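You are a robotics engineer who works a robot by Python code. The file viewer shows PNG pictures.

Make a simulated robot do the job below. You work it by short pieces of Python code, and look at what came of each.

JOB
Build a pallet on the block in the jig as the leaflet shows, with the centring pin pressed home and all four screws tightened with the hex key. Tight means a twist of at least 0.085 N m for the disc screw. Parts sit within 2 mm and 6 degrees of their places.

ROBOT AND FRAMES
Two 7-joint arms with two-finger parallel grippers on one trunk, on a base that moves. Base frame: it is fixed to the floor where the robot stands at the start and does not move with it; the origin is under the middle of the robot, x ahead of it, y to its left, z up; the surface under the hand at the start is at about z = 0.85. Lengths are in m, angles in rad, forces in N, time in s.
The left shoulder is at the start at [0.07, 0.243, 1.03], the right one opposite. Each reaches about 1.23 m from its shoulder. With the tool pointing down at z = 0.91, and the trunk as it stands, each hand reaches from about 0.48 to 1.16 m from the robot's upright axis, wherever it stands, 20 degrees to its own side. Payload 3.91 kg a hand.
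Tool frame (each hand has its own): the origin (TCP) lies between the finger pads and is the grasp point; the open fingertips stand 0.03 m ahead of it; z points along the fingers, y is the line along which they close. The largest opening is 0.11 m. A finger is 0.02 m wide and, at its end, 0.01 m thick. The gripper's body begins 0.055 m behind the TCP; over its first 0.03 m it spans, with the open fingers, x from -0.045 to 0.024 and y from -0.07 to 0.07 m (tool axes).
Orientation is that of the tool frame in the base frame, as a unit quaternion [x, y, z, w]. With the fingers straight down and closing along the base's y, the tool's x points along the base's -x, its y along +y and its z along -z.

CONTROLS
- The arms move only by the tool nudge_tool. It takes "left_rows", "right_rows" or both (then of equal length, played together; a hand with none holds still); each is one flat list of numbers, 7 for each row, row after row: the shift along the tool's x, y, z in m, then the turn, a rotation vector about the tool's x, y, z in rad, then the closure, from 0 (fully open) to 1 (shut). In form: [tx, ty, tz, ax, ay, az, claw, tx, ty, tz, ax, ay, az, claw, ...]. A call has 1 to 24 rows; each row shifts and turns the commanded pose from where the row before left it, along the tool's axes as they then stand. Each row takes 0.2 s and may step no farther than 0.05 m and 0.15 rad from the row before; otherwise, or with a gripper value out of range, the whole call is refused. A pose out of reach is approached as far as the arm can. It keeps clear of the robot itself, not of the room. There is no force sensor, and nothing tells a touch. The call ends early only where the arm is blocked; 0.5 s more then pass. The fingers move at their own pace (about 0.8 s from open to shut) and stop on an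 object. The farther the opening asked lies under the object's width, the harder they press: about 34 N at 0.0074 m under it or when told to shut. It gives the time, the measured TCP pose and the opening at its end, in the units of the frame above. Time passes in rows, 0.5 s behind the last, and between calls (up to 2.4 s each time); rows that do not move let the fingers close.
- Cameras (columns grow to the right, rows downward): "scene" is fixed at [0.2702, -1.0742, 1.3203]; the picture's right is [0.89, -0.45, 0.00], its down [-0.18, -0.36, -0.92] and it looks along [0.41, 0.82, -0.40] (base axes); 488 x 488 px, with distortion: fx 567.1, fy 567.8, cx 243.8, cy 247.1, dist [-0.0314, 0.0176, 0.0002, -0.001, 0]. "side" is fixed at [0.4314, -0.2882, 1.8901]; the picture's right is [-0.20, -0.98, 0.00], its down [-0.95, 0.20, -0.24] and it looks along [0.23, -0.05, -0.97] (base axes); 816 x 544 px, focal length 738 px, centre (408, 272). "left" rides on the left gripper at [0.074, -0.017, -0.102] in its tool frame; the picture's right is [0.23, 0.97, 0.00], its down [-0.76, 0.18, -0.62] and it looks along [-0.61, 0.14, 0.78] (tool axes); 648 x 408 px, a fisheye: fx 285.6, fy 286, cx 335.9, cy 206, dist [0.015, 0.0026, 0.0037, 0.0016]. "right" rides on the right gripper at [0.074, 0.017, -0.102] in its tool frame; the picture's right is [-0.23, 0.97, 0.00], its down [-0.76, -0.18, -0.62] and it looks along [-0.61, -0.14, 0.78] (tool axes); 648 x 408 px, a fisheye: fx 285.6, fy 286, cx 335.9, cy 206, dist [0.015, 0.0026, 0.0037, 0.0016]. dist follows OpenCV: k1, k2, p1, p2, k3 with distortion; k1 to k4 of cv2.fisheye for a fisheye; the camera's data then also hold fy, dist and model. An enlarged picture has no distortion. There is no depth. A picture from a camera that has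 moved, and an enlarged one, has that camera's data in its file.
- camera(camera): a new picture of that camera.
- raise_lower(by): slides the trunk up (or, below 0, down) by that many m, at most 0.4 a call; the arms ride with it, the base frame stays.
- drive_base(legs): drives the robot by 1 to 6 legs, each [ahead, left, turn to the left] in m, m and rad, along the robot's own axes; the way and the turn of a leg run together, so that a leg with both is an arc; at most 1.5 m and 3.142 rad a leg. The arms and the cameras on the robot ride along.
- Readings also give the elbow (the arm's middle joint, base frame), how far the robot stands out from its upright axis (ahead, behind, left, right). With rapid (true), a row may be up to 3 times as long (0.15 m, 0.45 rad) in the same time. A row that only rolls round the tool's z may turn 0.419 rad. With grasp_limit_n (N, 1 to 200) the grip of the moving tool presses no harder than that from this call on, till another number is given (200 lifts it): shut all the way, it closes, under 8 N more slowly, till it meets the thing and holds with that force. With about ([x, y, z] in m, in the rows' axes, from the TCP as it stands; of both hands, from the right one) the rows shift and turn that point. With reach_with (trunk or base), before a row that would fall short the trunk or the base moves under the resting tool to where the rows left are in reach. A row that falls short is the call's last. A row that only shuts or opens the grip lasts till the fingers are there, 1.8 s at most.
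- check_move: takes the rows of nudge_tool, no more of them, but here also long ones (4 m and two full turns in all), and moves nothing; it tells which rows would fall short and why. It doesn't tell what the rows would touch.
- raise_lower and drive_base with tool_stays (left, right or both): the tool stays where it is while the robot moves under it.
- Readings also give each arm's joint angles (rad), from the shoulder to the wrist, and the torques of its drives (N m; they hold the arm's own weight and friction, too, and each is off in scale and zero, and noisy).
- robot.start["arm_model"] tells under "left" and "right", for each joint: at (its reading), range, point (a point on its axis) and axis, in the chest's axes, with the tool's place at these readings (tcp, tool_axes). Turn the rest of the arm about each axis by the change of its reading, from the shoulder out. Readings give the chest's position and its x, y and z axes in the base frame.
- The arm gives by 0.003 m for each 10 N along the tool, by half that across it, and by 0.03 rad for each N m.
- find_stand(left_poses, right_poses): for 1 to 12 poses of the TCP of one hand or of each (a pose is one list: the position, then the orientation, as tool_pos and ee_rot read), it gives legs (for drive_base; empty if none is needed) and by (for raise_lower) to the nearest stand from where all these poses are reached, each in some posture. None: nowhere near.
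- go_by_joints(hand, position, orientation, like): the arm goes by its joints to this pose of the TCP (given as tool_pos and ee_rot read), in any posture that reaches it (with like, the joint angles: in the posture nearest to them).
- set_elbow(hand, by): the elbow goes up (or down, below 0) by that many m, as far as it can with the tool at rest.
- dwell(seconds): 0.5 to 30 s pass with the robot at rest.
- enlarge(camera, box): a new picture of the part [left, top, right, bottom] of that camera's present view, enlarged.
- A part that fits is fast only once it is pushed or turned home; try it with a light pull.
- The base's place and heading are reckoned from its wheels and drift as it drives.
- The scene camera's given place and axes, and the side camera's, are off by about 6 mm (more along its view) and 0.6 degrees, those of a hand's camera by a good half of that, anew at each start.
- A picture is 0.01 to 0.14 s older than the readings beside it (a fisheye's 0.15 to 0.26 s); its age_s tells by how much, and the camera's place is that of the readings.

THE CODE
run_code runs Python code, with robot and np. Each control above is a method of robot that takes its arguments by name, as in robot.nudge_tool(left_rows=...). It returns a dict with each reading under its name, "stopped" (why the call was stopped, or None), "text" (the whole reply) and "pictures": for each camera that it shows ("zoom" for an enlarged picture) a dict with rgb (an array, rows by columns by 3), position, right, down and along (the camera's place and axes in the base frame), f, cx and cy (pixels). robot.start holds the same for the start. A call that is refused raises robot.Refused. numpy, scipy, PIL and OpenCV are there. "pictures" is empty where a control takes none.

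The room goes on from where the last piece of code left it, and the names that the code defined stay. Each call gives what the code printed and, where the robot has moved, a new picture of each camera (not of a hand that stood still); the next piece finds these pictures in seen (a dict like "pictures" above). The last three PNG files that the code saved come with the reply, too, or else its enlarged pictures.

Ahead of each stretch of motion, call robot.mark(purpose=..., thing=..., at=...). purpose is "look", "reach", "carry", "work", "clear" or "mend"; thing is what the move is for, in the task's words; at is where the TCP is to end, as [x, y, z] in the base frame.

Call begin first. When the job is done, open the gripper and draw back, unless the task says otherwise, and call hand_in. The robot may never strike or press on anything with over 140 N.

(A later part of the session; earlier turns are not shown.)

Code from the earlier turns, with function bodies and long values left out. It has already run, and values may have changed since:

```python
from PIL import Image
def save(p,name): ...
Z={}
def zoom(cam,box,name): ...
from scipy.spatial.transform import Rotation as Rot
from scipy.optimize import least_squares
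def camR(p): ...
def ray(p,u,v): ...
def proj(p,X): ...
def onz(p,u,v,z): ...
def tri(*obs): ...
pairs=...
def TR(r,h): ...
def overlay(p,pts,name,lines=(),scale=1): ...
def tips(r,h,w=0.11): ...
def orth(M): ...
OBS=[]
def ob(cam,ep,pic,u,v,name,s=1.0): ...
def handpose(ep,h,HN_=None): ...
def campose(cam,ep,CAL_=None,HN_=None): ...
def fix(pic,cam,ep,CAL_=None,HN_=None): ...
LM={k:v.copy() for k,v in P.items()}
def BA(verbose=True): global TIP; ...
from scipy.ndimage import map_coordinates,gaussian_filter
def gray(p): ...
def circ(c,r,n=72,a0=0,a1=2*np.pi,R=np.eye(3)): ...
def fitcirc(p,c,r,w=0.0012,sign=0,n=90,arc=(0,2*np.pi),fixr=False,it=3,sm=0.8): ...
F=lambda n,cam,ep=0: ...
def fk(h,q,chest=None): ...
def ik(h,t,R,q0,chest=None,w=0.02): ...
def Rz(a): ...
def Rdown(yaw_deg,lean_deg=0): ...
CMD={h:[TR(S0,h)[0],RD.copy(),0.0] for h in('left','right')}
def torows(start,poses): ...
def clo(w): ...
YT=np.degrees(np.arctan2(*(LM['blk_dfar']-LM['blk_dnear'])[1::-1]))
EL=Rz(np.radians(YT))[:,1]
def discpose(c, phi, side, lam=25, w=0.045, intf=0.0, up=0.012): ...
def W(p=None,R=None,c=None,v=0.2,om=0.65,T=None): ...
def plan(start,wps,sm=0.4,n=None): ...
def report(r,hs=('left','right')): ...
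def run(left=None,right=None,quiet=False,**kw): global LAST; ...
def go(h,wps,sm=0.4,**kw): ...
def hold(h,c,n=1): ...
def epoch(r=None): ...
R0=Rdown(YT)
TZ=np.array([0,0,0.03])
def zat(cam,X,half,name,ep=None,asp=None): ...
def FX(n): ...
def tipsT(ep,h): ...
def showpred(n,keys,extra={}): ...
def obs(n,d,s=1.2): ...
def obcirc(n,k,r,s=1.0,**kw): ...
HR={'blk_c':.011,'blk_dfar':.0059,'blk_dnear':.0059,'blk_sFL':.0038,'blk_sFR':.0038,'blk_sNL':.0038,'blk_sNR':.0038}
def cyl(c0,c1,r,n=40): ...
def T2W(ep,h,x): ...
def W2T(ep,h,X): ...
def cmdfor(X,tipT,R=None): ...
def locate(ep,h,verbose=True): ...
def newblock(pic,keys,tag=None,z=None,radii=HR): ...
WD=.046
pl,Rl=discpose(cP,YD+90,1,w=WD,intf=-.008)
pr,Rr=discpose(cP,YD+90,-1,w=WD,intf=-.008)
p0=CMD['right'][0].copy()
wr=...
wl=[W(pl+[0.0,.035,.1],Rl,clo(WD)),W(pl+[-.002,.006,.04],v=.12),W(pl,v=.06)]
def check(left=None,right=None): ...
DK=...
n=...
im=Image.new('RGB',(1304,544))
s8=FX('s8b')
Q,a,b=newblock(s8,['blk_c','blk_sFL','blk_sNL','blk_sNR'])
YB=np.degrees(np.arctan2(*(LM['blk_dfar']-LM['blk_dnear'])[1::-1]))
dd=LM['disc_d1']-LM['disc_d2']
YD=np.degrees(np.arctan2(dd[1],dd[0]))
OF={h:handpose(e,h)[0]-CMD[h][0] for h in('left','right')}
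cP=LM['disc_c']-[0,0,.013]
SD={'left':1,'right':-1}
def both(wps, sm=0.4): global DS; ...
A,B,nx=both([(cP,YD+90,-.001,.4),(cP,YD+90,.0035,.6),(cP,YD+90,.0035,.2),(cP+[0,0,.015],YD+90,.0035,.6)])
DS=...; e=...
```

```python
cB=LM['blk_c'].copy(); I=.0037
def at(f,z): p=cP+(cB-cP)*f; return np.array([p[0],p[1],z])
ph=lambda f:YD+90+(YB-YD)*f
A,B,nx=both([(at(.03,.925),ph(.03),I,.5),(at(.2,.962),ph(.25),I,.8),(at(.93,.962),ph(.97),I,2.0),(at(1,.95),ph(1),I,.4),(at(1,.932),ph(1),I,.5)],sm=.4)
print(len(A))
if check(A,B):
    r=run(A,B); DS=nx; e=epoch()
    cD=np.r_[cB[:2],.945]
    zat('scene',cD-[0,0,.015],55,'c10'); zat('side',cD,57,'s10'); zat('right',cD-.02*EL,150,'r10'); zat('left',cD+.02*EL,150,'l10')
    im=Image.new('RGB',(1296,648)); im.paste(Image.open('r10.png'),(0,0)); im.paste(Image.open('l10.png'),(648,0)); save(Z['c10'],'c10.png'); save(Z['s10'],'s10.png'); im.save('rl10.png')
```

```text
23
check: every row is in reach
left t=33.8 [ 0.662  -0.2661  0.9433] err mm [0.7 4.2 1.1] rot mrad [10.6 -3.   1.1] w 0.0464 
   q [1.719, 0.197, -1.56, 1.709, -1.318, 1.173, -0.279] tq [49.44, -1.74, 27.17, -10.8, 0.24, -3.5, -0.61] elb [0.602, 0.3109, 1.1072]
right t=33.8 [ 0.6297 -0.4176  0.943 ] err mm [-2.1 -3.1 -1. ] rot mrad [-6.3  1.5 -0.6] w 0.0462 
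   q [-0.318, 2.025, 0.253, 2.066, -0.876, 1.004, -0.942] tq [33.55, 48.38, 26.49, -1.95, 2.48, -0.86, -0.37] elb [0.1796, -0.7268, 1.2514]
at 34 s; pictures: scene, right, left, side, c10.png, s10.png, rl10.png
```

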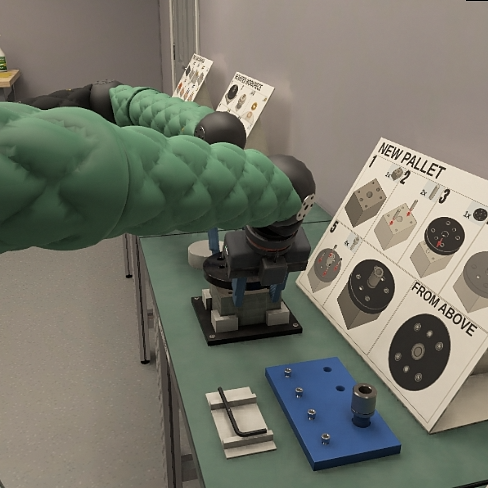

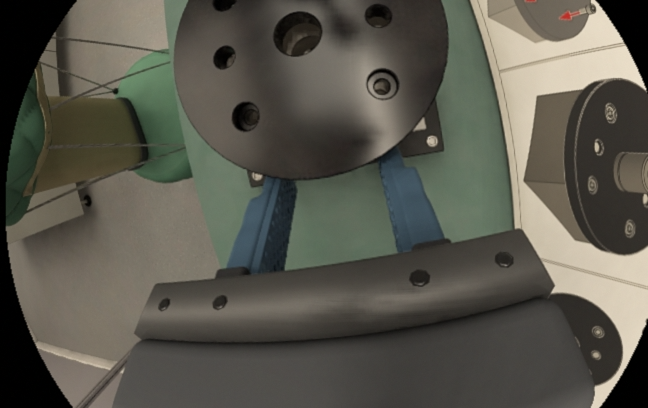

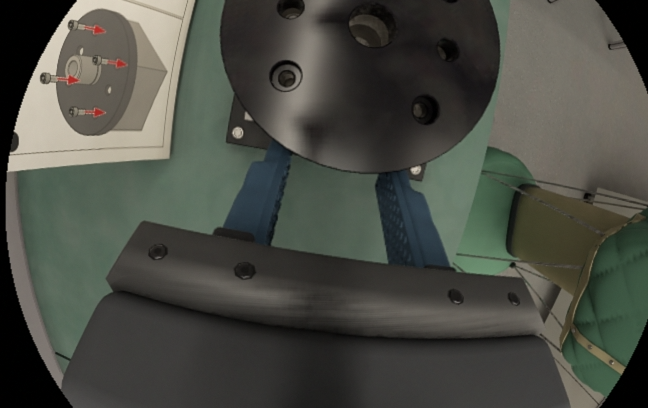

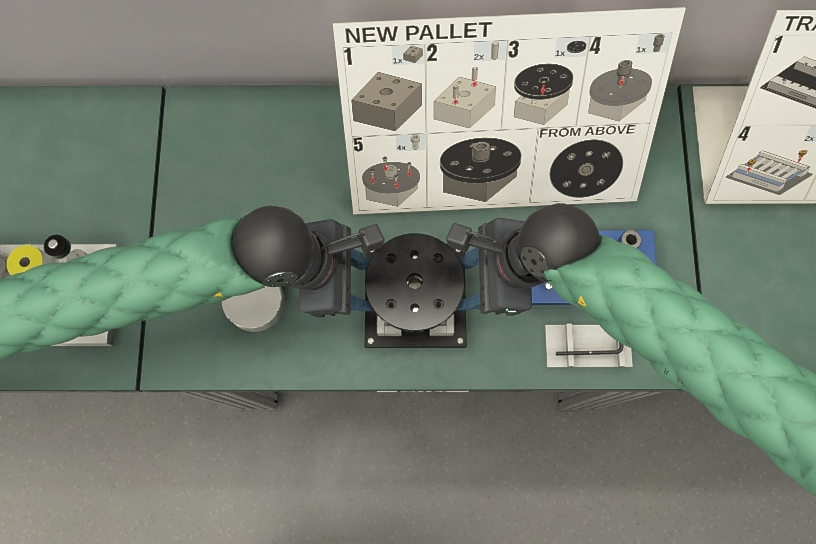

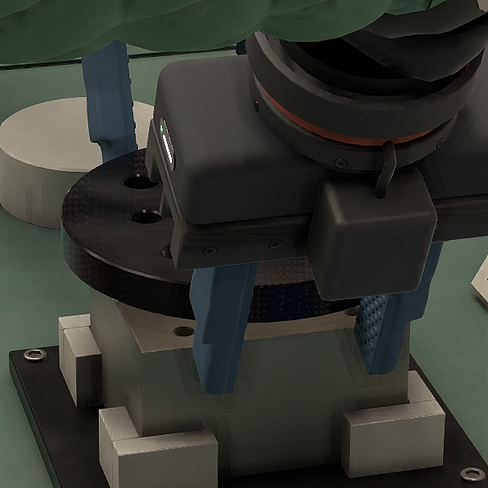

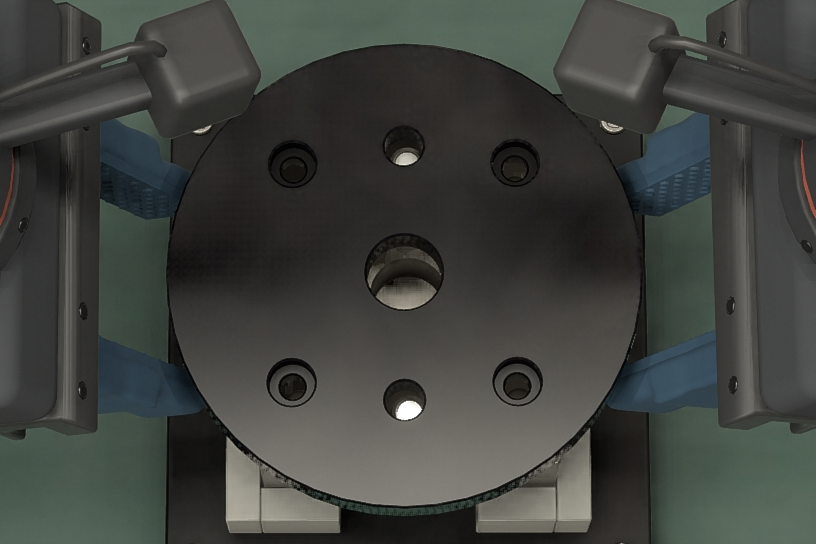

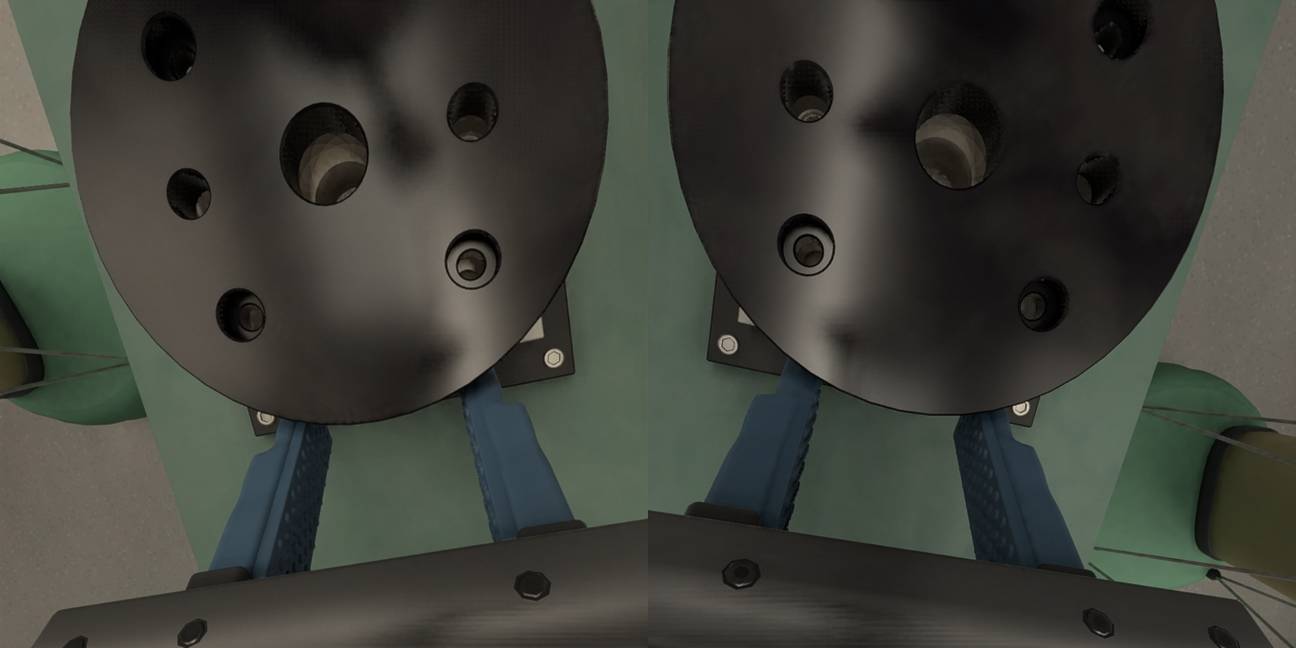

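```python
DM={k:Rz(np.radians(-YD))@(LM[k]-LM['disc_c']) for k in DK}; print({k:v.round(4).tolist() for k,v in DM.items()})
s10=FX('s10'); c10=FX('c10')
DR={'disc_c':.011,'disc_d1':.0059,'disc_d2':.0059,'disc_s1':.007,'disc_s2':.007,'disc_s3':.007,'disc_s4':.007}
g0=np.r_[cB[:2]+[-.001,.001],.9445]
uv={}
for k in DK:
    c,rr,er=fitcirc(s10,g0+Rz(np.radians(YB))@DM[k],DR[k],sign=1,w=.0013); uv[k]=proj(s10,c)[0]; print(k,uv[k].round(1),round(rr*1000,2),round(er*1000,3))
c,rr,er=fitcirc(s10,g0,.0657,w=.002); print('rim',c,rr,proj(s10,c))
ro={'disc_c':(324,154),'disc_d1':(472,112),'disc_d2':(189,194),'disc_s1':(473,259),'disc_s4':(241,315),'disc_s3':(168.5,46)}
lo={'disc_c':(958.5-648,135),'disc_d1':(806-648,91),'disc_d2':(1097.5-648,179),'disc_s2':(806-648,244),'disc_s3':(1043-648,304)}
co={'disc_d2':(147,216)}
def dres(x):
    R=Rot.from_rotvec(x[3:6]).as_matrix()@Rz(np.radians(YB)); r=[]
    for k in DK: r+=list((proj(s10,x[:3]+R@DM[k])[0]-uv[k])/0.6)
    for k in co: r+=list((proj(c10,x[:3]+R@DM[k])[0]-co[k])/1.0)
    for i,(h,n,o) in enumerate((('right','r10',ro),('left','l10',lo))):
        d=x[6+6*i:12+6*i]; p=fix(Z[n],h,e,None,{(e,h):d})
        for k in o: r+=list((proj(p,x[:3]+R@DM[k])[0]-o[k])/1.0)
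        r+=list(d[:3]/.0009)+list(d[3:]/.003)
    return np.array(r)
s=least_squares(dres,np.r_[g0,np.zeros(15)],x_scale=.001); x=s.x
print(x[:3],'offset mm',((x[:3]-cB)*1000).round(2),'rot deg',np.degrees(x[3:6]).round(2),np.sqrt((s.fun**2).mean()))
Rd=Rot.from_rotvec(x[3:6]).as_matrix()@Rz(np.radians(YB))
overlay(c10,[],'c10o.png',[circ(x[:3],.0657,R=Rd),circ(x[:3]-Rd[:,2]*.013,.066,R=Rd)],scale=2)
overlay(s10,[],'s10o.png',[circ(LM[k]+[0,0,.0108],.0038) for k in('blk_dfar','blk_dnear')]+[circ(LM['blk_c'],.011)],scale=2)
```

```text
{'disc_c': [0.0, 0.0, 0.0], 'disc_d1': [0.0359, 0.0001, -0.0], 'disc_d2': [-0.0359, 0.0001, -0.0], 'disc_s1': [0.0308, -0.031, -0.0], 'disc_s2': [0.031, 0.0311, -0.0], 'disc_s3': [-0.0309, 0.0311, -0.0], 'disc_s4': [-0.031, -0.0309, -0.0]}
disc_c [404.3 272.1] 11.07 0.045
disc_d1 [403.8 146.5] 6.04 0.056
disc_d2 [404.7 400.3] 5.96 0.048
disc_s1 [515.3 162.9] 6.96 0.038
disc_s2 [292.7 164.1] 6.97 0.039
disc_s3 [291.7 382.6] 6.95 0.031
disc_s4 [517.7 381.6] 6.96 0.029
rim [ 0.647  -0.3416  0.9445] 0.06551871337873623 [[403.8592 271.2302]]
[ 0.6465 -0.3417  0.9456] offset mm [ 0.13  1.26 30.41] rot deg [-0.76 -0.26 -0.35] 0.48352646256876136
at 34 s; pictures: c10o.png, s10o.png
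```

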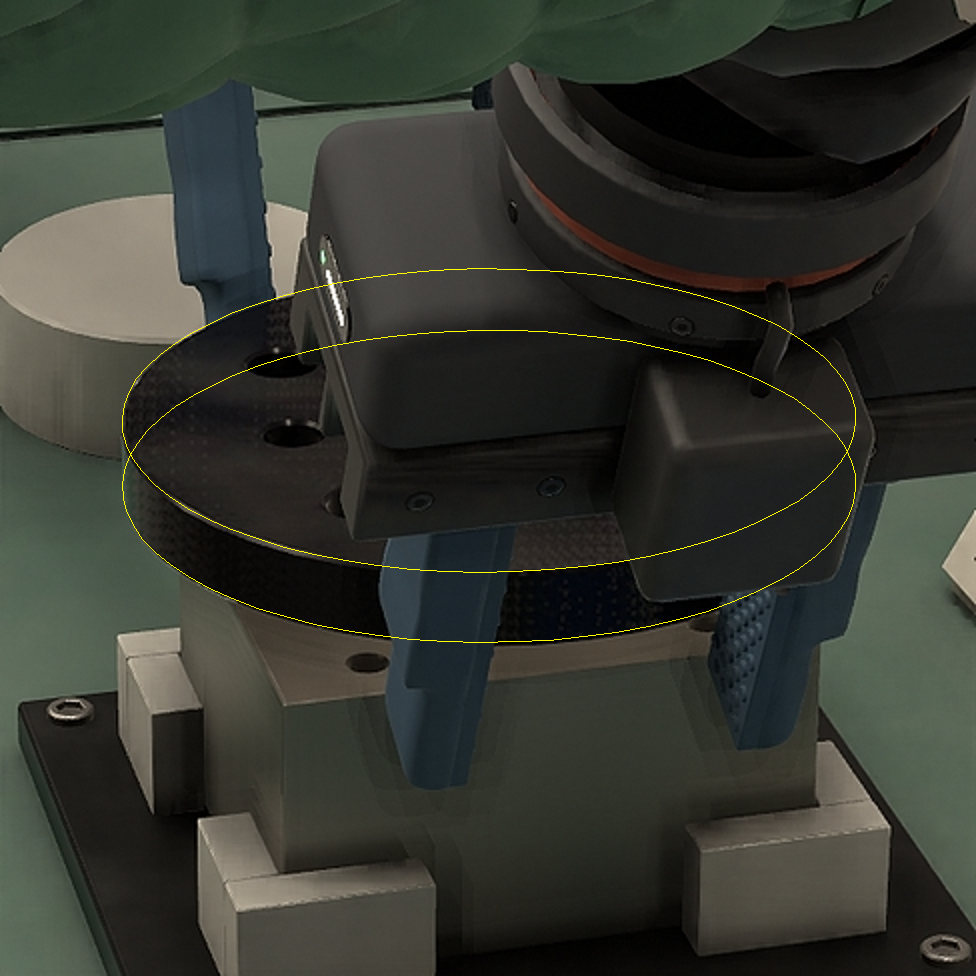

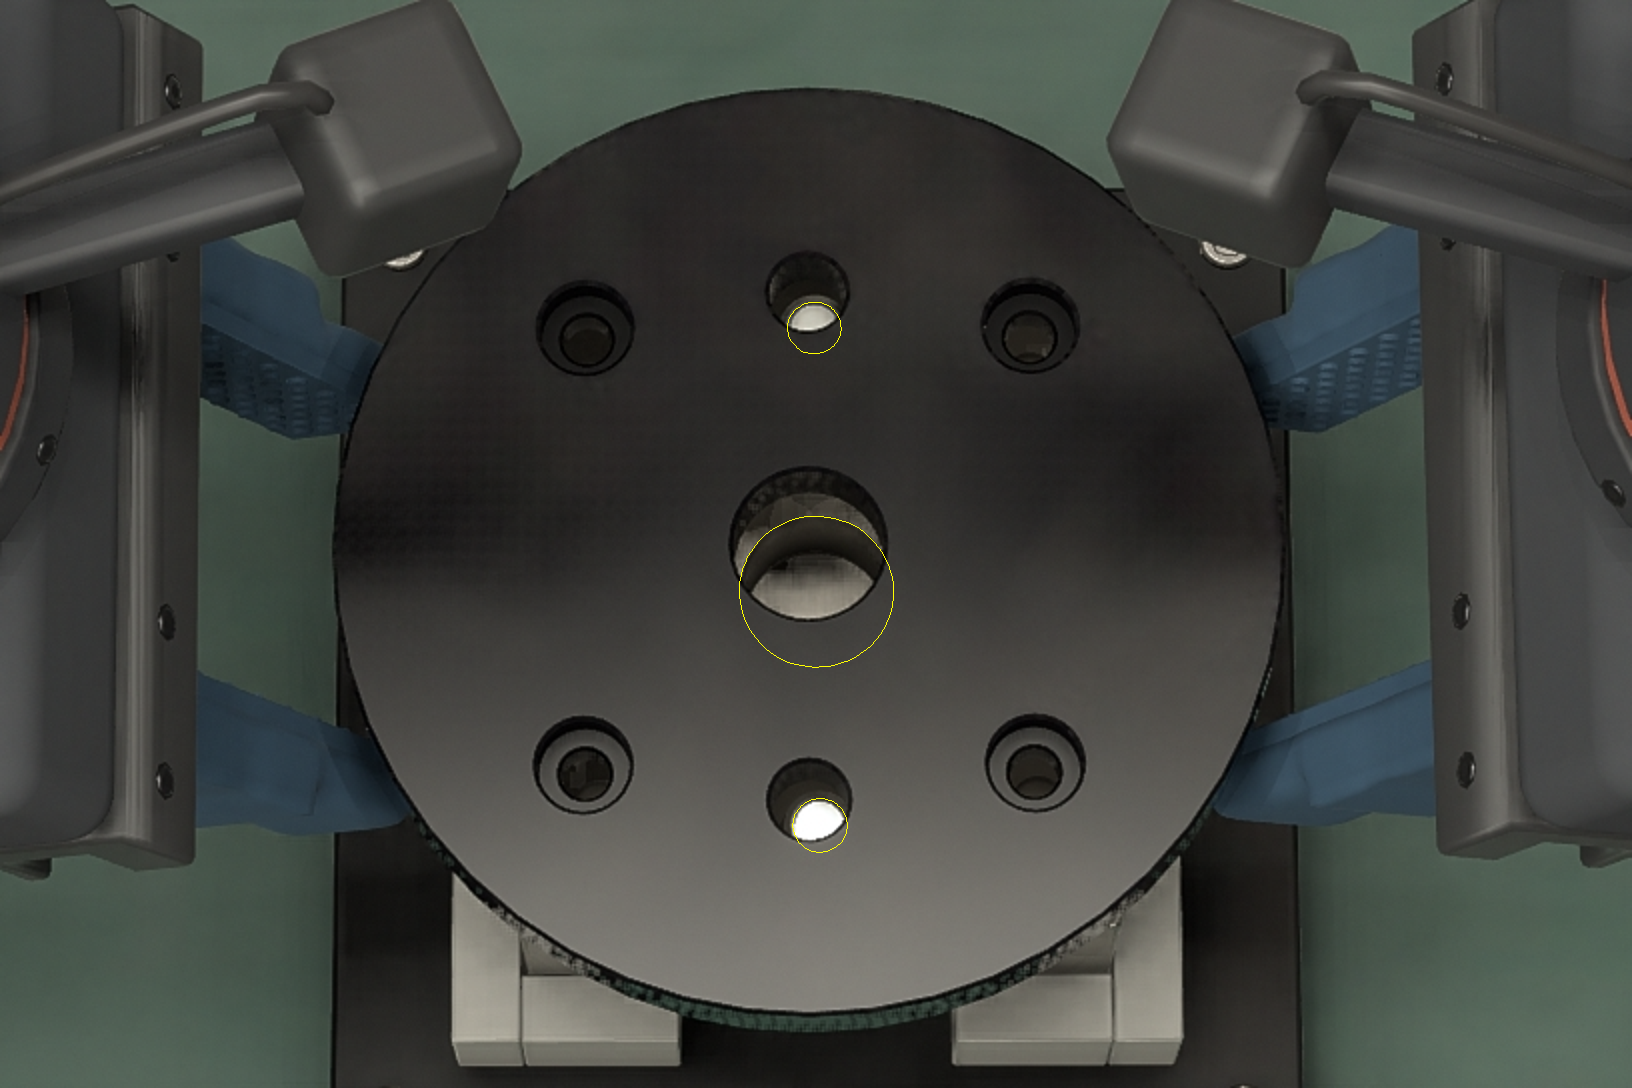

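```python
OF['left']=OF['left']-[0,0,.0007]; OF['right']=OF['right']+[0,0,.0007]
cT=cB+[-.0002,-.0011,0]; pT=YB+90+.35
A,B,nx=both([(np.r_[cT[:2],.929],pT,I,.4),(np.r_[cT[:2],.922],pT,I,.8),(np.r_[cT[:2],.9143],pT,.0025,.6)],sm=.4)
r=run(A,B); DS=nx; e=epoch()
zat('scene',cD-[0,0,.015],55,'c11'); zat('side',cD,57,'s11')
c11=FX('c11'); overlay(c11,[],'c11.png',[circ(cB+[0,0,.013],.0657),circ(cB,.066)],scale=2)
```

```text
left t=36.3 [ 0.6609 -0.267   0.9265] err mm [0.  3.1 1.3] rot mrad [7.1 0.9 4.5] w 0.0467 
   q [1.71, 0.197, -1.583, 1.716, -1.33, 1.147, -0.267] tq [50.24, -2.22, 24.52, -6.96, 0.99, -2.61, -0.81] elb [0.6028, 0.3116, 1.1018]
right t=36.3 [ 0.6311 -0.4173  0.9259] err mm [-0.8 -0.5  0.3] rot mrad [-3.7  2.4  0.9] w 0.0463 
   q [-0.349, 2.019, 0.25, 2.068, -0.89, 0.979, -0.956] tq [33.0, 49.58, 27.27, -2.71, 2.42, -1.56, -0.28] elb [0.1881, -0.7268, 1.2443]
at 36 s; pictures: scene, right, left, side, s11.png, c11.png
```

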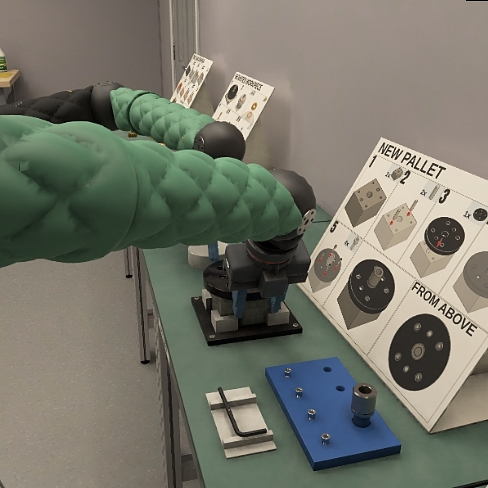

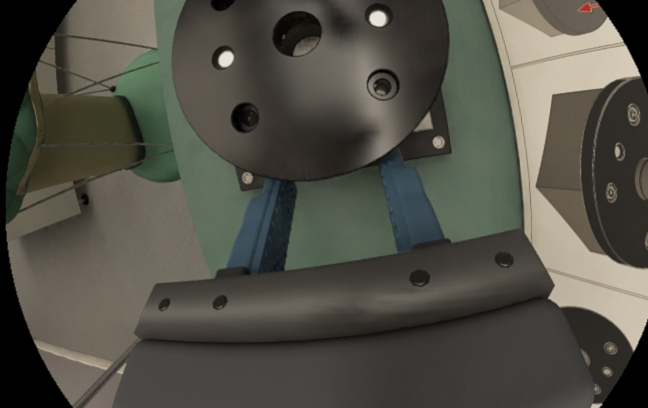

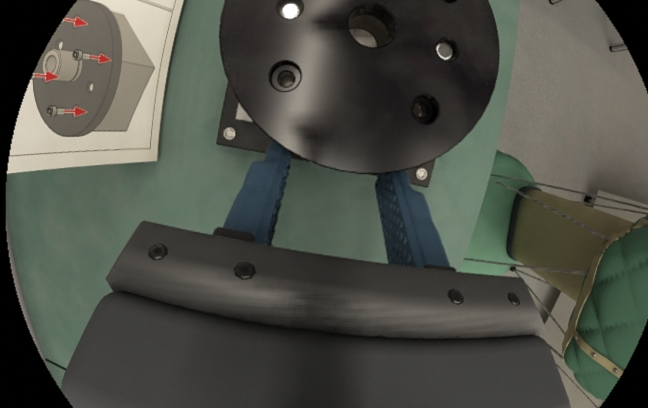

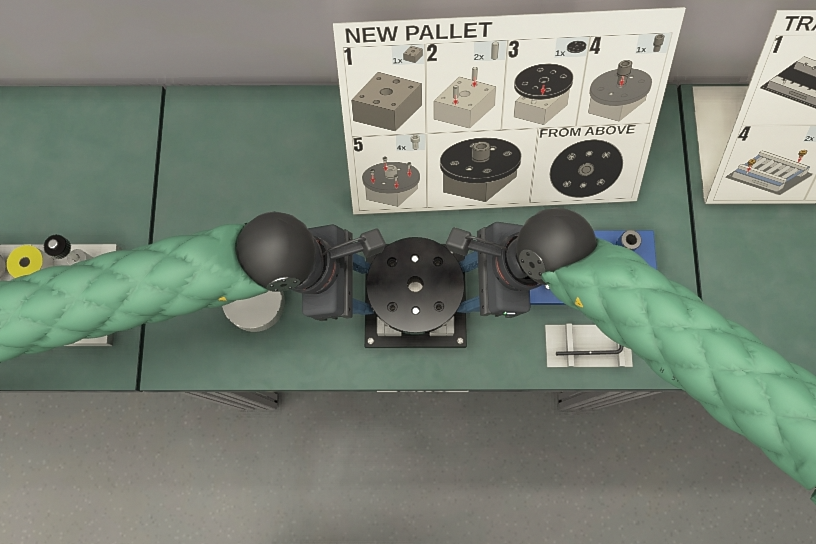

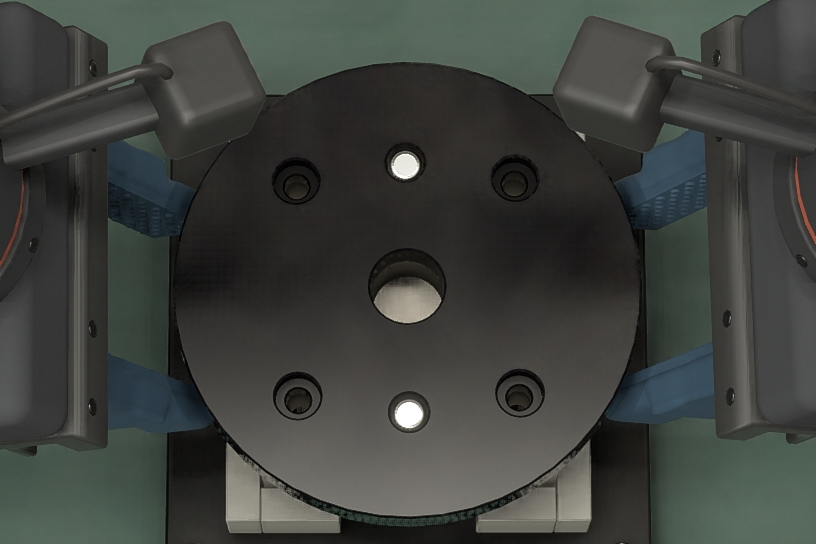

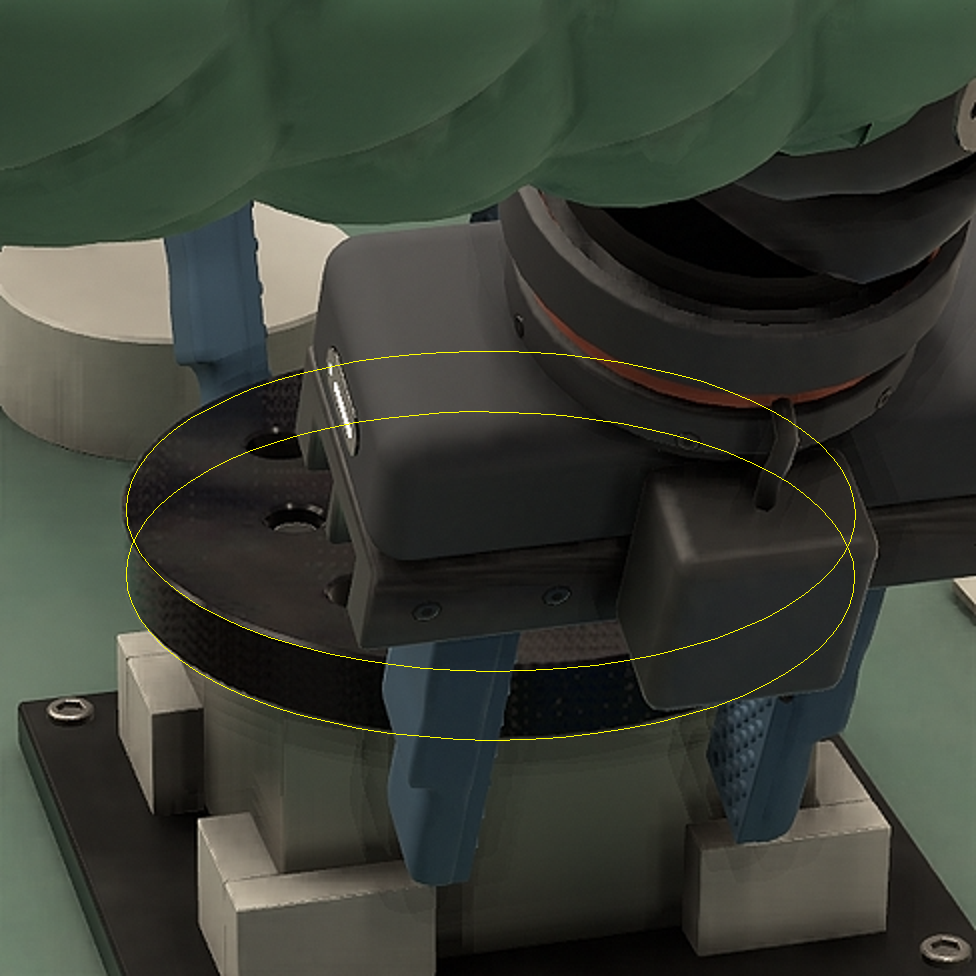

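```python
l0=CMD['left'][0].copy(); p0=CMD['right'][0].copy()
LPARK=np.r_[(cB+.18*EL)[:2],1.0]; RPARK=Rdown(YT+90,70)
OFF=np.array([.0003,-.0006,-.0006]); tgt=LM['pin']+TZ-[0,0,.02]
wl=[W(l0+.012*EL,v=.03),W(l0+.04*EL+[0,0,.04],v=.1),W(LPARK,RPARK,v=.12,om=.5)]
wr=[W(p0-.012*EL,v=.03),W(p0-.04*EL+[0,0,.04],v=.1),W(tgt-OFF+[-.002,.01,.055],R0,clo(.05)),W(tgt-OFF+[0,0,.035],v=.1),W(tgt-OFF,v=.06)]
A=plan(CMD['left'],wl); B=plan(CMD['right'],wr); print(len(A),len(B))
if check(A,B):
    robot.mark(purpose='clear',thing='disc',at=(p0-.04*EL+[0,0,.04]).tolist())
    run(A[:5],B[:5],quiet=True)
    robot.mark(purpose='reach',thing='centring pin',at=tgt.tolist())
    r=run(A[5:],B[5:])
    if np.linalg.norm(TR(r,'right')[0]-tgt)<0.003: r=run(right=hold('right',clo(.019),1))
    e=epoch()
    cD=cB+[0,0,.013]
    zat('scene',cD-[0,0,.01],50,'c12'); zat('side',cD,57,'s12'); zat('left',cD,90,'l12')
```

```text
15 23
check: every row is in reach
left t=41.6 [ 0.6813 -0.1648  1.0013] err mm [-1.8  2.   1.3] rot mrad [-0.1  2.8 -0.4] w 0.0461 
   q [1.353, 0.492, -1.208, 1.864, -1.063, 0.787, -0.642] tq [47.52, 4.08, 21.92, -5.37, 0.18, -1.5, -0.36] elb [0.5532, 0.4692, 0.9294]
right t=41.6 [ 0.6487 -0.6492  0.921 ] err mm [-0.7 -0.4 -0.1] rot mrad [ 2.  -0.2 -0.7] w 0.0499 
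   q [-0.318, 1.852, 0.279, 1.803, -1.326, 1.456, -2.632] tq [31.87, 57.54, 24.79, -2.93, -0.09, 0.68, -0.42] elb [0.1526, -0.7591, 1.1644]
right t=42.4 [ 0.6484 -0.649   0.9211] err mm [-1.  -0.2 -0. ] rot mrad [ 2.2  1.8 -0.7] w 0.0283 
   q [-0.318, 1.852, 0.279, 1.803, -1.326, 1.456, -2.632] tq [30.46, 58.1, 25.11, -4.32, -0.05, 0.69, -0.38] elb [0.1526, -0.7591, 1.1644]
at 42 s; pictures: scene, right, left, side, c12.png, s12.png, l12.png
```

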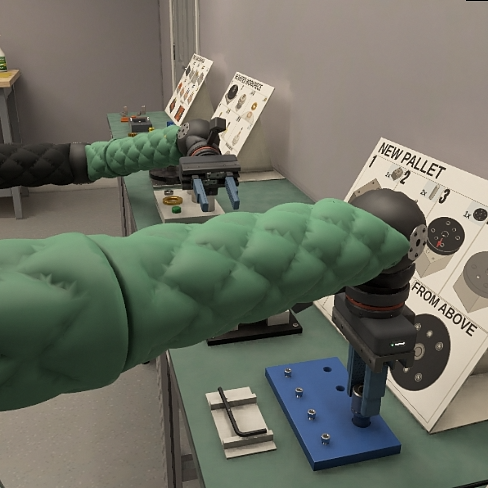

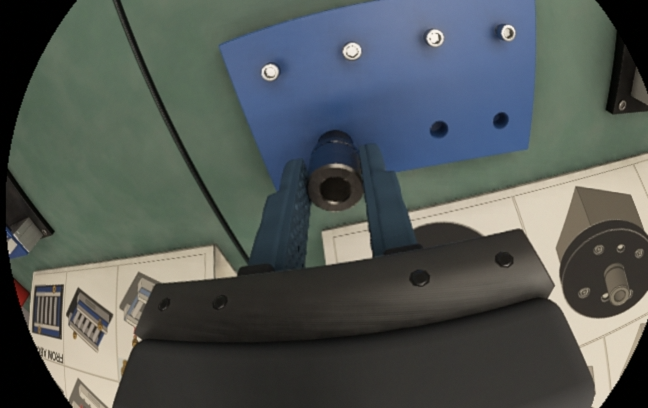

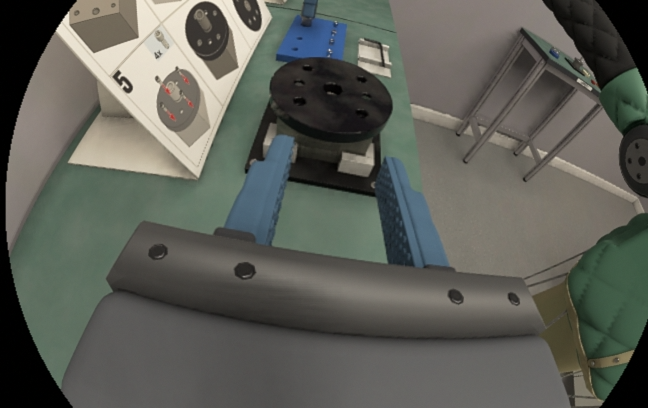

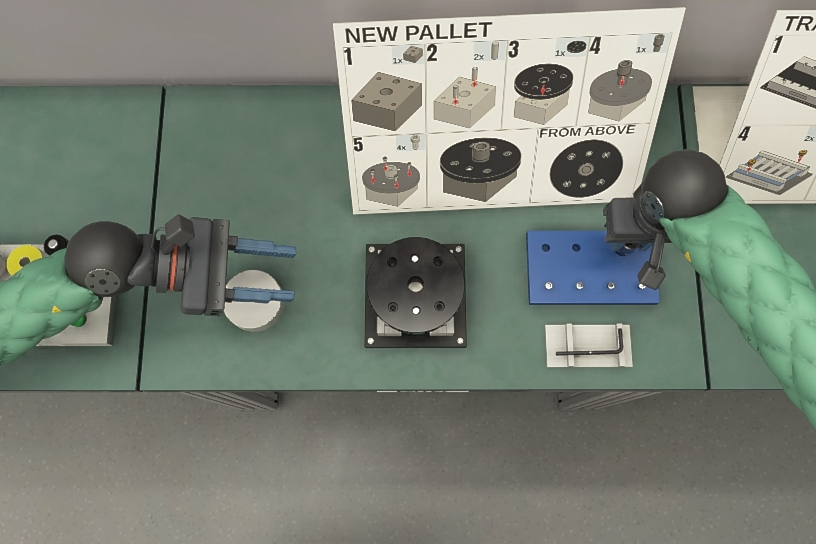

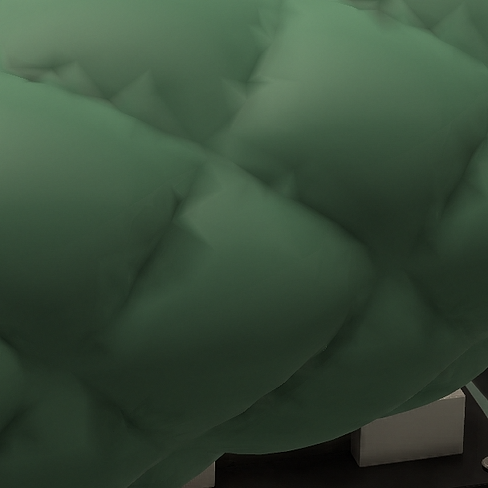

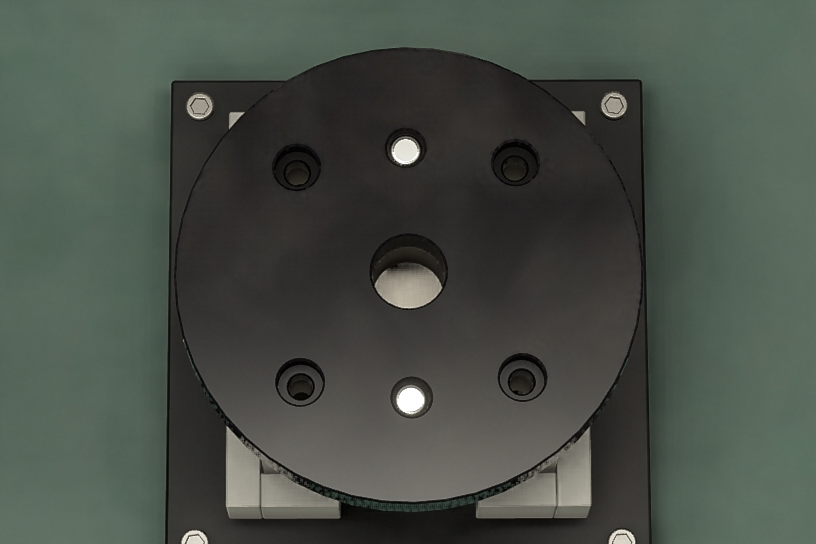

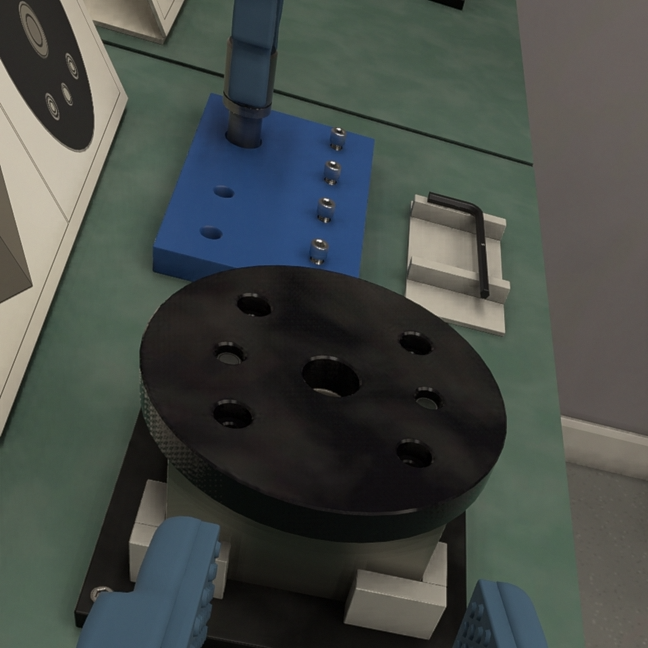

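```python
ZD=LM['blk_c'][2]+.013
def fitdisc(pic,keys=None,c0=None,yaw0=None):
    keys=keys or DK; c0=DISC[0] if c0 is None else c0; yaw0=DISC[1] if yaw0 is None else yaw0
    A=np.array([DM[k][:2] for k in keys]); B=np.array([fitcirc(pic,c0+Rz(np.radians(yaw0))@DM[k],DR[k],sign=1,w=.0012)[0][:2] for k in keys])
    a,b=A.mean(0),B.mean(0); U,_,V=np.linalg.svd((B-b).T@(A-a)); Q=U@V
    c=np.r_[b-Q@a,c0[2]]; yaw=np.degrees(np.arctan2(Q[1,0],Q[0,0])); print('disc',c,round(yaw,2),'res',(np.linalg.norm((A-a)@Q.T+b-B,axis=1)*1000).round(2))
    return c,yaw
def setdisc(c,yaw):
    global DISC
    DISC=(c,yaw)
    for k in DK: LM['D'+k[4:]]=c+Rz(np.radians(yaw))@(DM[k]*[1,1,0])
setdisc(*fitdisc(FX('s12'),c0=np.r_[cB[:2],ZD],yaw0=YB+.6)); print(DISC[0]-cB,YB)
obs('l12',{'D_c':(331,376),'D_d1':(230,353),'D_d2':(428,398),'D_s1':(254,304),'D_s2':(233,414),'D_s3':(414.5,453.5),'D_s4':(415,343),'sc1':(318.5,244),'sc2':(325.5,204),'sc3':(332.5,166),'sc4':(339,132),'keyL':(485,294),'keyS':(429,196)},1.2)
locate(e,'left'); ELP=e
showpred('l12',[k for k in LM if k.startswith('D_')]+['sc1','sc2','sc3','sc4','keyL','keyS'])
p0=CMD['right'][0].copy()
tipT=np.array([0,0,.03+.0405]); OFF=np.array([-.0015,-.0012,-.0008])
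tgt=cmdfor(LM['D_c']+[0,0,.005],tipT)
robot.mark(purpose='carry',thing='centring pin',at=(LM['D_c']+[0,0,.042]).tolist())
r=go('right',[W(p0+[0,0,.025],v=.06),W(p0+[0,.07,.1]),W(tgt+[0,-.01,.02]),W(tgt,v=.05)])
e=epoch()
def join(names,out):
    ims=[Image.open(n+'.png') for n in names]; im=Image.new('RGB',(sum(i.width for i in ims),max(i.height for i in ims))); x=0
    for i in ims: im.paste(i,(x,0)); x+=i.width
    im.save(out+'.png')
def L(n): return fix(Z[n],'left',ELP)
zat('right',LM['D_c'],100,'r13'); zat('scene',LM['D_c']+[0,0,.025],41,'c13'); zat('left',LM['D_c']+[0,0,.02],56,'l13',ep=ELP)
for n in('r13','c13'): showpred(n,[k for k in LM if k.startswith('D_')],tipsT(e,'right'))
```

```text
disc [ 0.6462 -0.343   0.9282] -10.65 res [0.11 0.06 0.06 0.17 0.07 0.11 0.03]
[-0.0002 -0.0001  0.013 ] -11.43155159264765
locate 12 left [ 0.682  -0.1642  1.0003] vs reading [ 0.8  0.6 -1.  -3.4  1.7  0.2] off [-1.08  2.59  0.28] rot [-3.5  4.5 -0.2] rms 0.68
l12 D_c 330.7 376.1
l12 D_d1 229.5 353.0
l12 D_d2 428.0 398.5
l12 D_s1 254.1 305.3
l12 D_s2 232.5 413.8
l12 D_s3 414.0 453.4
l12 D_s4 415.2 344.0
l12 sc1 320.0 243.8
l12 sc2 326.9 202.8
l12 sc3 333.0 165.9
l12 sc4 338.4 132.4
l12 keyL 485.4 292.1
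l12 keyS 427.3 196.0
right t=45.8 [ 0.6489 -0.3438  1.0056] err mm [ 1.2 -2.   1.1] rot mrad [ 2.2  1.8 -0.7] w 0.0283 
   q [-0.471, 2.264, 0.543, 2.053, -1.04, 1.267, -2.185] tq [40.63, 32.19, 20.08, -7.92, 0.03, 0.8, -0.44] elb [0.2629, -0.6441, 1.331]
r13 D_c 324.9 366.4
r13 D_d1 358.6 489.3
r13 D_d2 283.1 211.3
r13 D_s1 243.5 498.1
r13 D_s2 470.3 448.0
r13 D_s3 430.1 197.1
r13 D_s4 156.9 271.4
r13 T:right:1:1 393.2 417.1
r13 T:right:1:-1 410.3 502.5
r13 T:right:-1:1 240.4 449.6
r13 T:right:-1:-1 268.3 530.5
c13 D_c 245.6 329.6
c13 D_d1 372.4 314.0
c13 D_d2 116.0 345.4
c13 D_s1 390.9 365.4
c13 D_s2 320.6 269.7
c13 D_s3 106.0 295.1
c13 D_s4 164.2 394.2
c13 T:right:1:1 207.0 149.0
c13 T:right:1:-1 276.9 142.2
c13 T:right:-1:1 235.9 192.4
c13 T:right:-1:-1 307.7 185.1
at 46 s; pictures: scene, right, side, r13.png, c13.png, l13.png
```

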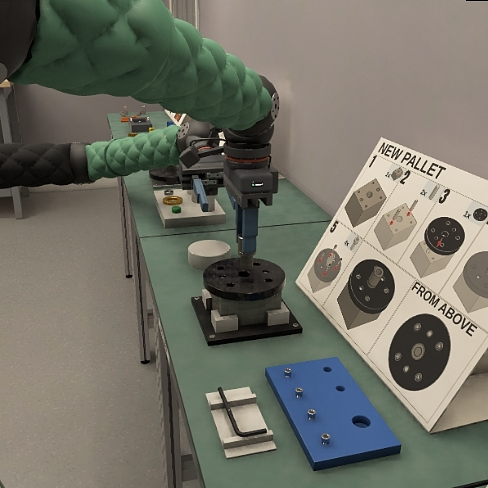

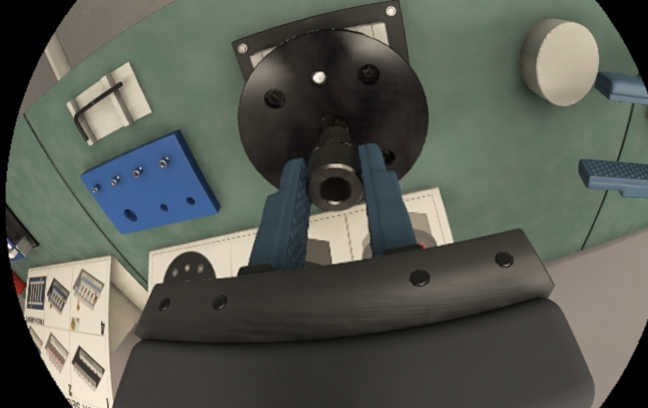

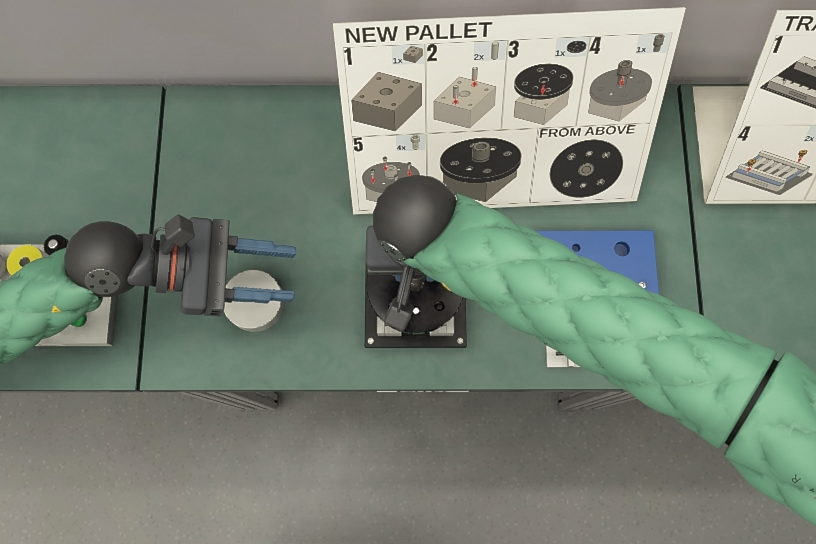

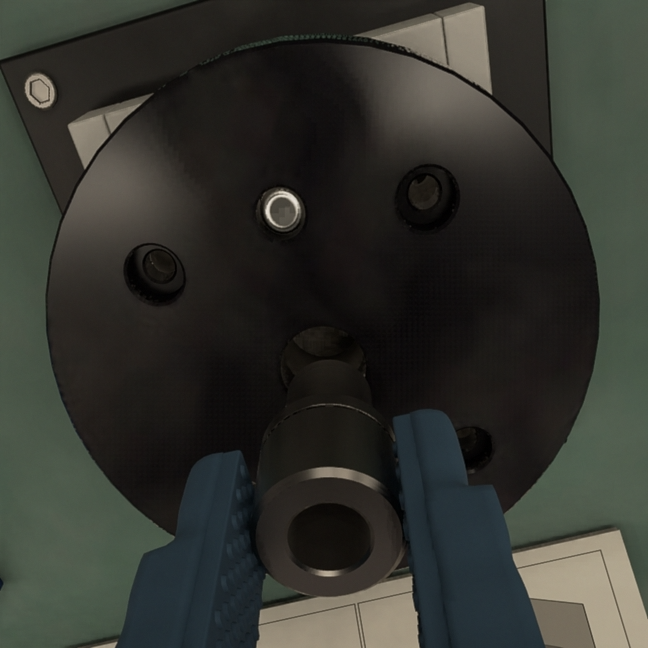

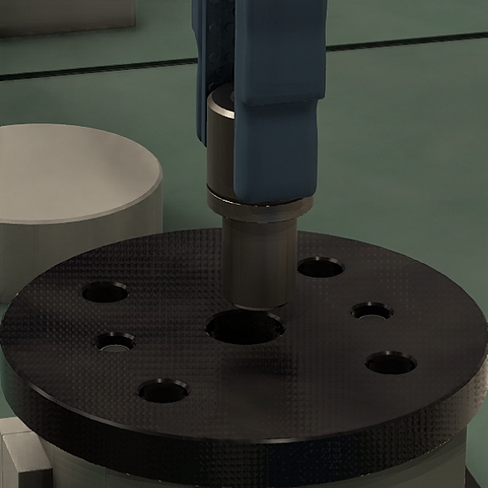

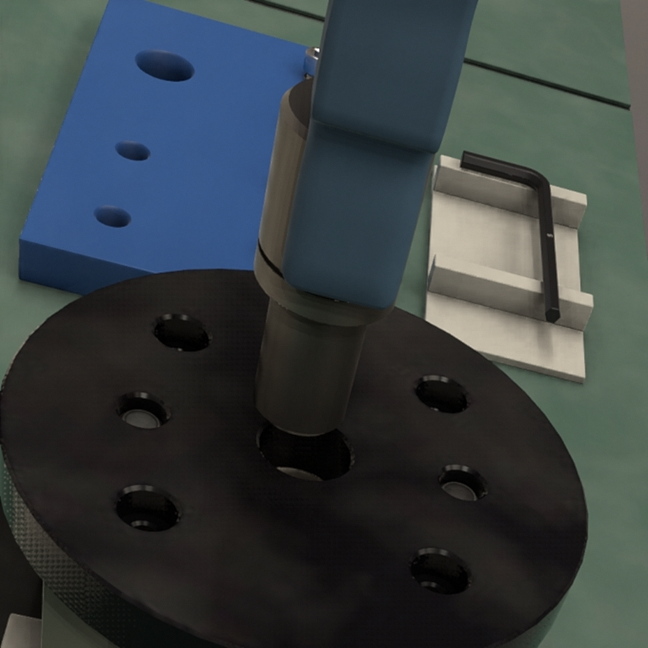

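```python
DRR={'D'+k[4:]:v for k,v in DR.items()}
for k in('D_s3','D_s4'): obcirc('r13',k,.007,0.8,sign=1,w=.0015)
c,rr,er=fitcirc(FX('r13'),LM['D_c'],.0655,w=.002,arc=tuple(np.radians(YT+180+np.array([-100,100])))); print(c-LM['D_c'],rr)
obs('r13',{'D_d2':(281,214)},1.5)
obs('c13',{'T:right:1:1':(207,149),'T:right:-1:1':(235,194)},2.5)
OFF=locate(e,'right')
def edges_fit(fn,x0,prior=None,wpx=8,it=4,sm=0.9,verbose=True):
    # fn(x) -> list of (pic, Nx3 polyline); aligns the projected polylines with picture edges
    x=np.array(x0,float); gc={}
    for i in range(it):
        T=[]
        for p,C in fn(x):
            key=id(p['rgb'])
            if key not in gc: gc[key]=gaussian_filter(np.sqrt(np.asarray(p['rgb'],float)+4),(sm,sm,0))
            g=gc[key]; q=proj(p,C); t=np.gradient(q,axis=0); nrm=np.c_[-t[:,1],t[:,0]]; nrm/=np.linalg.norm(nrm,axis=1)[:,None]
            w=max(wpx*0.6**i,2.5); s=np.linspace(-w,w,33); uv=q[:,None,:]+nrm[:,None,:]*s[None,:,None]-0.5
            I=np.stack([map_coordinates(g[...,c],[uv[...,1],uv[...,0]],order=1,mode='nearest') for c in range(3)],-1)
            d=np.linalg.norm(np.gradient(I,axis=1),axis=2)*np.exp(-0.5*(s/(1.5*w))**2); j=d[:,1:-1].argmax(1)+1; k=np.arange(len(q))
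            den=d[k,j-1]-2*d[k,j]+d[k,j+1]; off=(0.5*(d[k,j-1]-d[k,j+1])/np.where(np.abs(den)>1e-9,den,-1)).clip(-1,1)
            T.append((q+nrm*(s[j]+off*(s[1]-s[0]))[:,None],nrm))
        def res(y):
            r=[((proj(p,C)-Q)*N).sum(1) for (p,C),(Q,N) in zip(fn(y),T)]
            if prior is not None: r.append((y-np.array(x0))/np.array(prior))
            return np.concatenate(r)
        s_=least_squares(res,x,x_scale=0.001,loss='cauchy',f_scale=0.7); x=s_.x
    if verbose: print('fit',x,'med px',np.median(np.abs(s_.fun)).round(2))
    return x
def sil(p,c0,c1,r,n=14):
    c0=np.array(c0);c1=np.array(c1);a=(c1-c0)/np.linalg.norm(c1-c0); v=c0-p['position']; v-=a*(v@a); D=np.linalg.norm(v); v/=D; u=np.cross(a,v); k=r/D
    return [(p,np.linspace(c0,c1,n)+r*(sg*u*np.sqrt(1-k*k)-v*k)) for sg in(1,-1)]
def nearrim(p,c,r,half=60,n=20,far=False):
    a=np.arctan2(*(p['position']-c)[1::-1])+(np.pi if far else 0); return (p,circ(c,r,n,a-np.radians(half),a+np.radians(half)))
def drawfit(curves,name,scale=2):
    ps={}
    for p,C in curves: ps.setdefault(id(p['rgb']),[p,[]])[1].append(C)
    ims=[overlay(p,[],'_tmp.png',Ls,scale) for p,Ls in ps.values()]
    im=Image.new('RGB',(sum(i.width for i in ims),max(i.height for i in ims))); x=0
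    for i in ims: im.paste(i,(x,0)); x+=i.width
    import os; os.remove('_tmp.png'); im.save(name+'.png')
r13,c13,l13=FX('r13'),FX('c13'),L('l13'); ht,hR=handpose(e,'right')
def pinm(x):
    top=ht+hR@np.array([x[0],x[1],x[2]]); a=hR@np.array([x[5],0,1]); Lg=x[3]; r=x[4]; tip=top+a*Lg
    C=[(r13,circ(top,.0081,40)),(r13,circ(top,.0131,40))]
    for p in(c13,l13): C+=sil(p,tip-a*.002,tip-a*.014,r)+[nearrim(p,tip,r-.001,35,10)]
    return C
x=edges_fit(pinm,[0,0,.0103,.0595,.01,0],prior=[.003,.001,.002,.003,.0005,.02],wpx=9)
drawfit(pinm(x),'o',scale=1)
tipW=ht+hR@x[:3]+hR@np.array([x[5],0,1])*x[3]; print('tip - hole mm',((tipW-LM['D_c'])*1000).round(2))
```

```text
r13 D_s3 d mm [-0.09 -0.6 ] r 6.58 e 0.169 (np.float64(427.3), np.float64(197.9))
r13 D_s4 d mm [ 0.56 -0.9 ] r 6.96 e 0.032 (np.float64(154.8), np.float64(275.5))
[ 0.0003 -0.0005  0.    ] 0.06569561699561877
locate 13 right [ 0.6487 -0.3434  1.0052] vs reading [-0.2  0.4 -0.4  1.5  0.2 -4.6] off [ 1.03 -1.58  0.76] rot [ 3.7  2.  -5.2] rms 0.58
fit [-0.0018 -0.0002  0.0108  0.0575  0.0101  0.0167] med px 0.4
tip - hole mm [ 3.18 -0.48  8.72]
at 46 s; pictures: o.png
```

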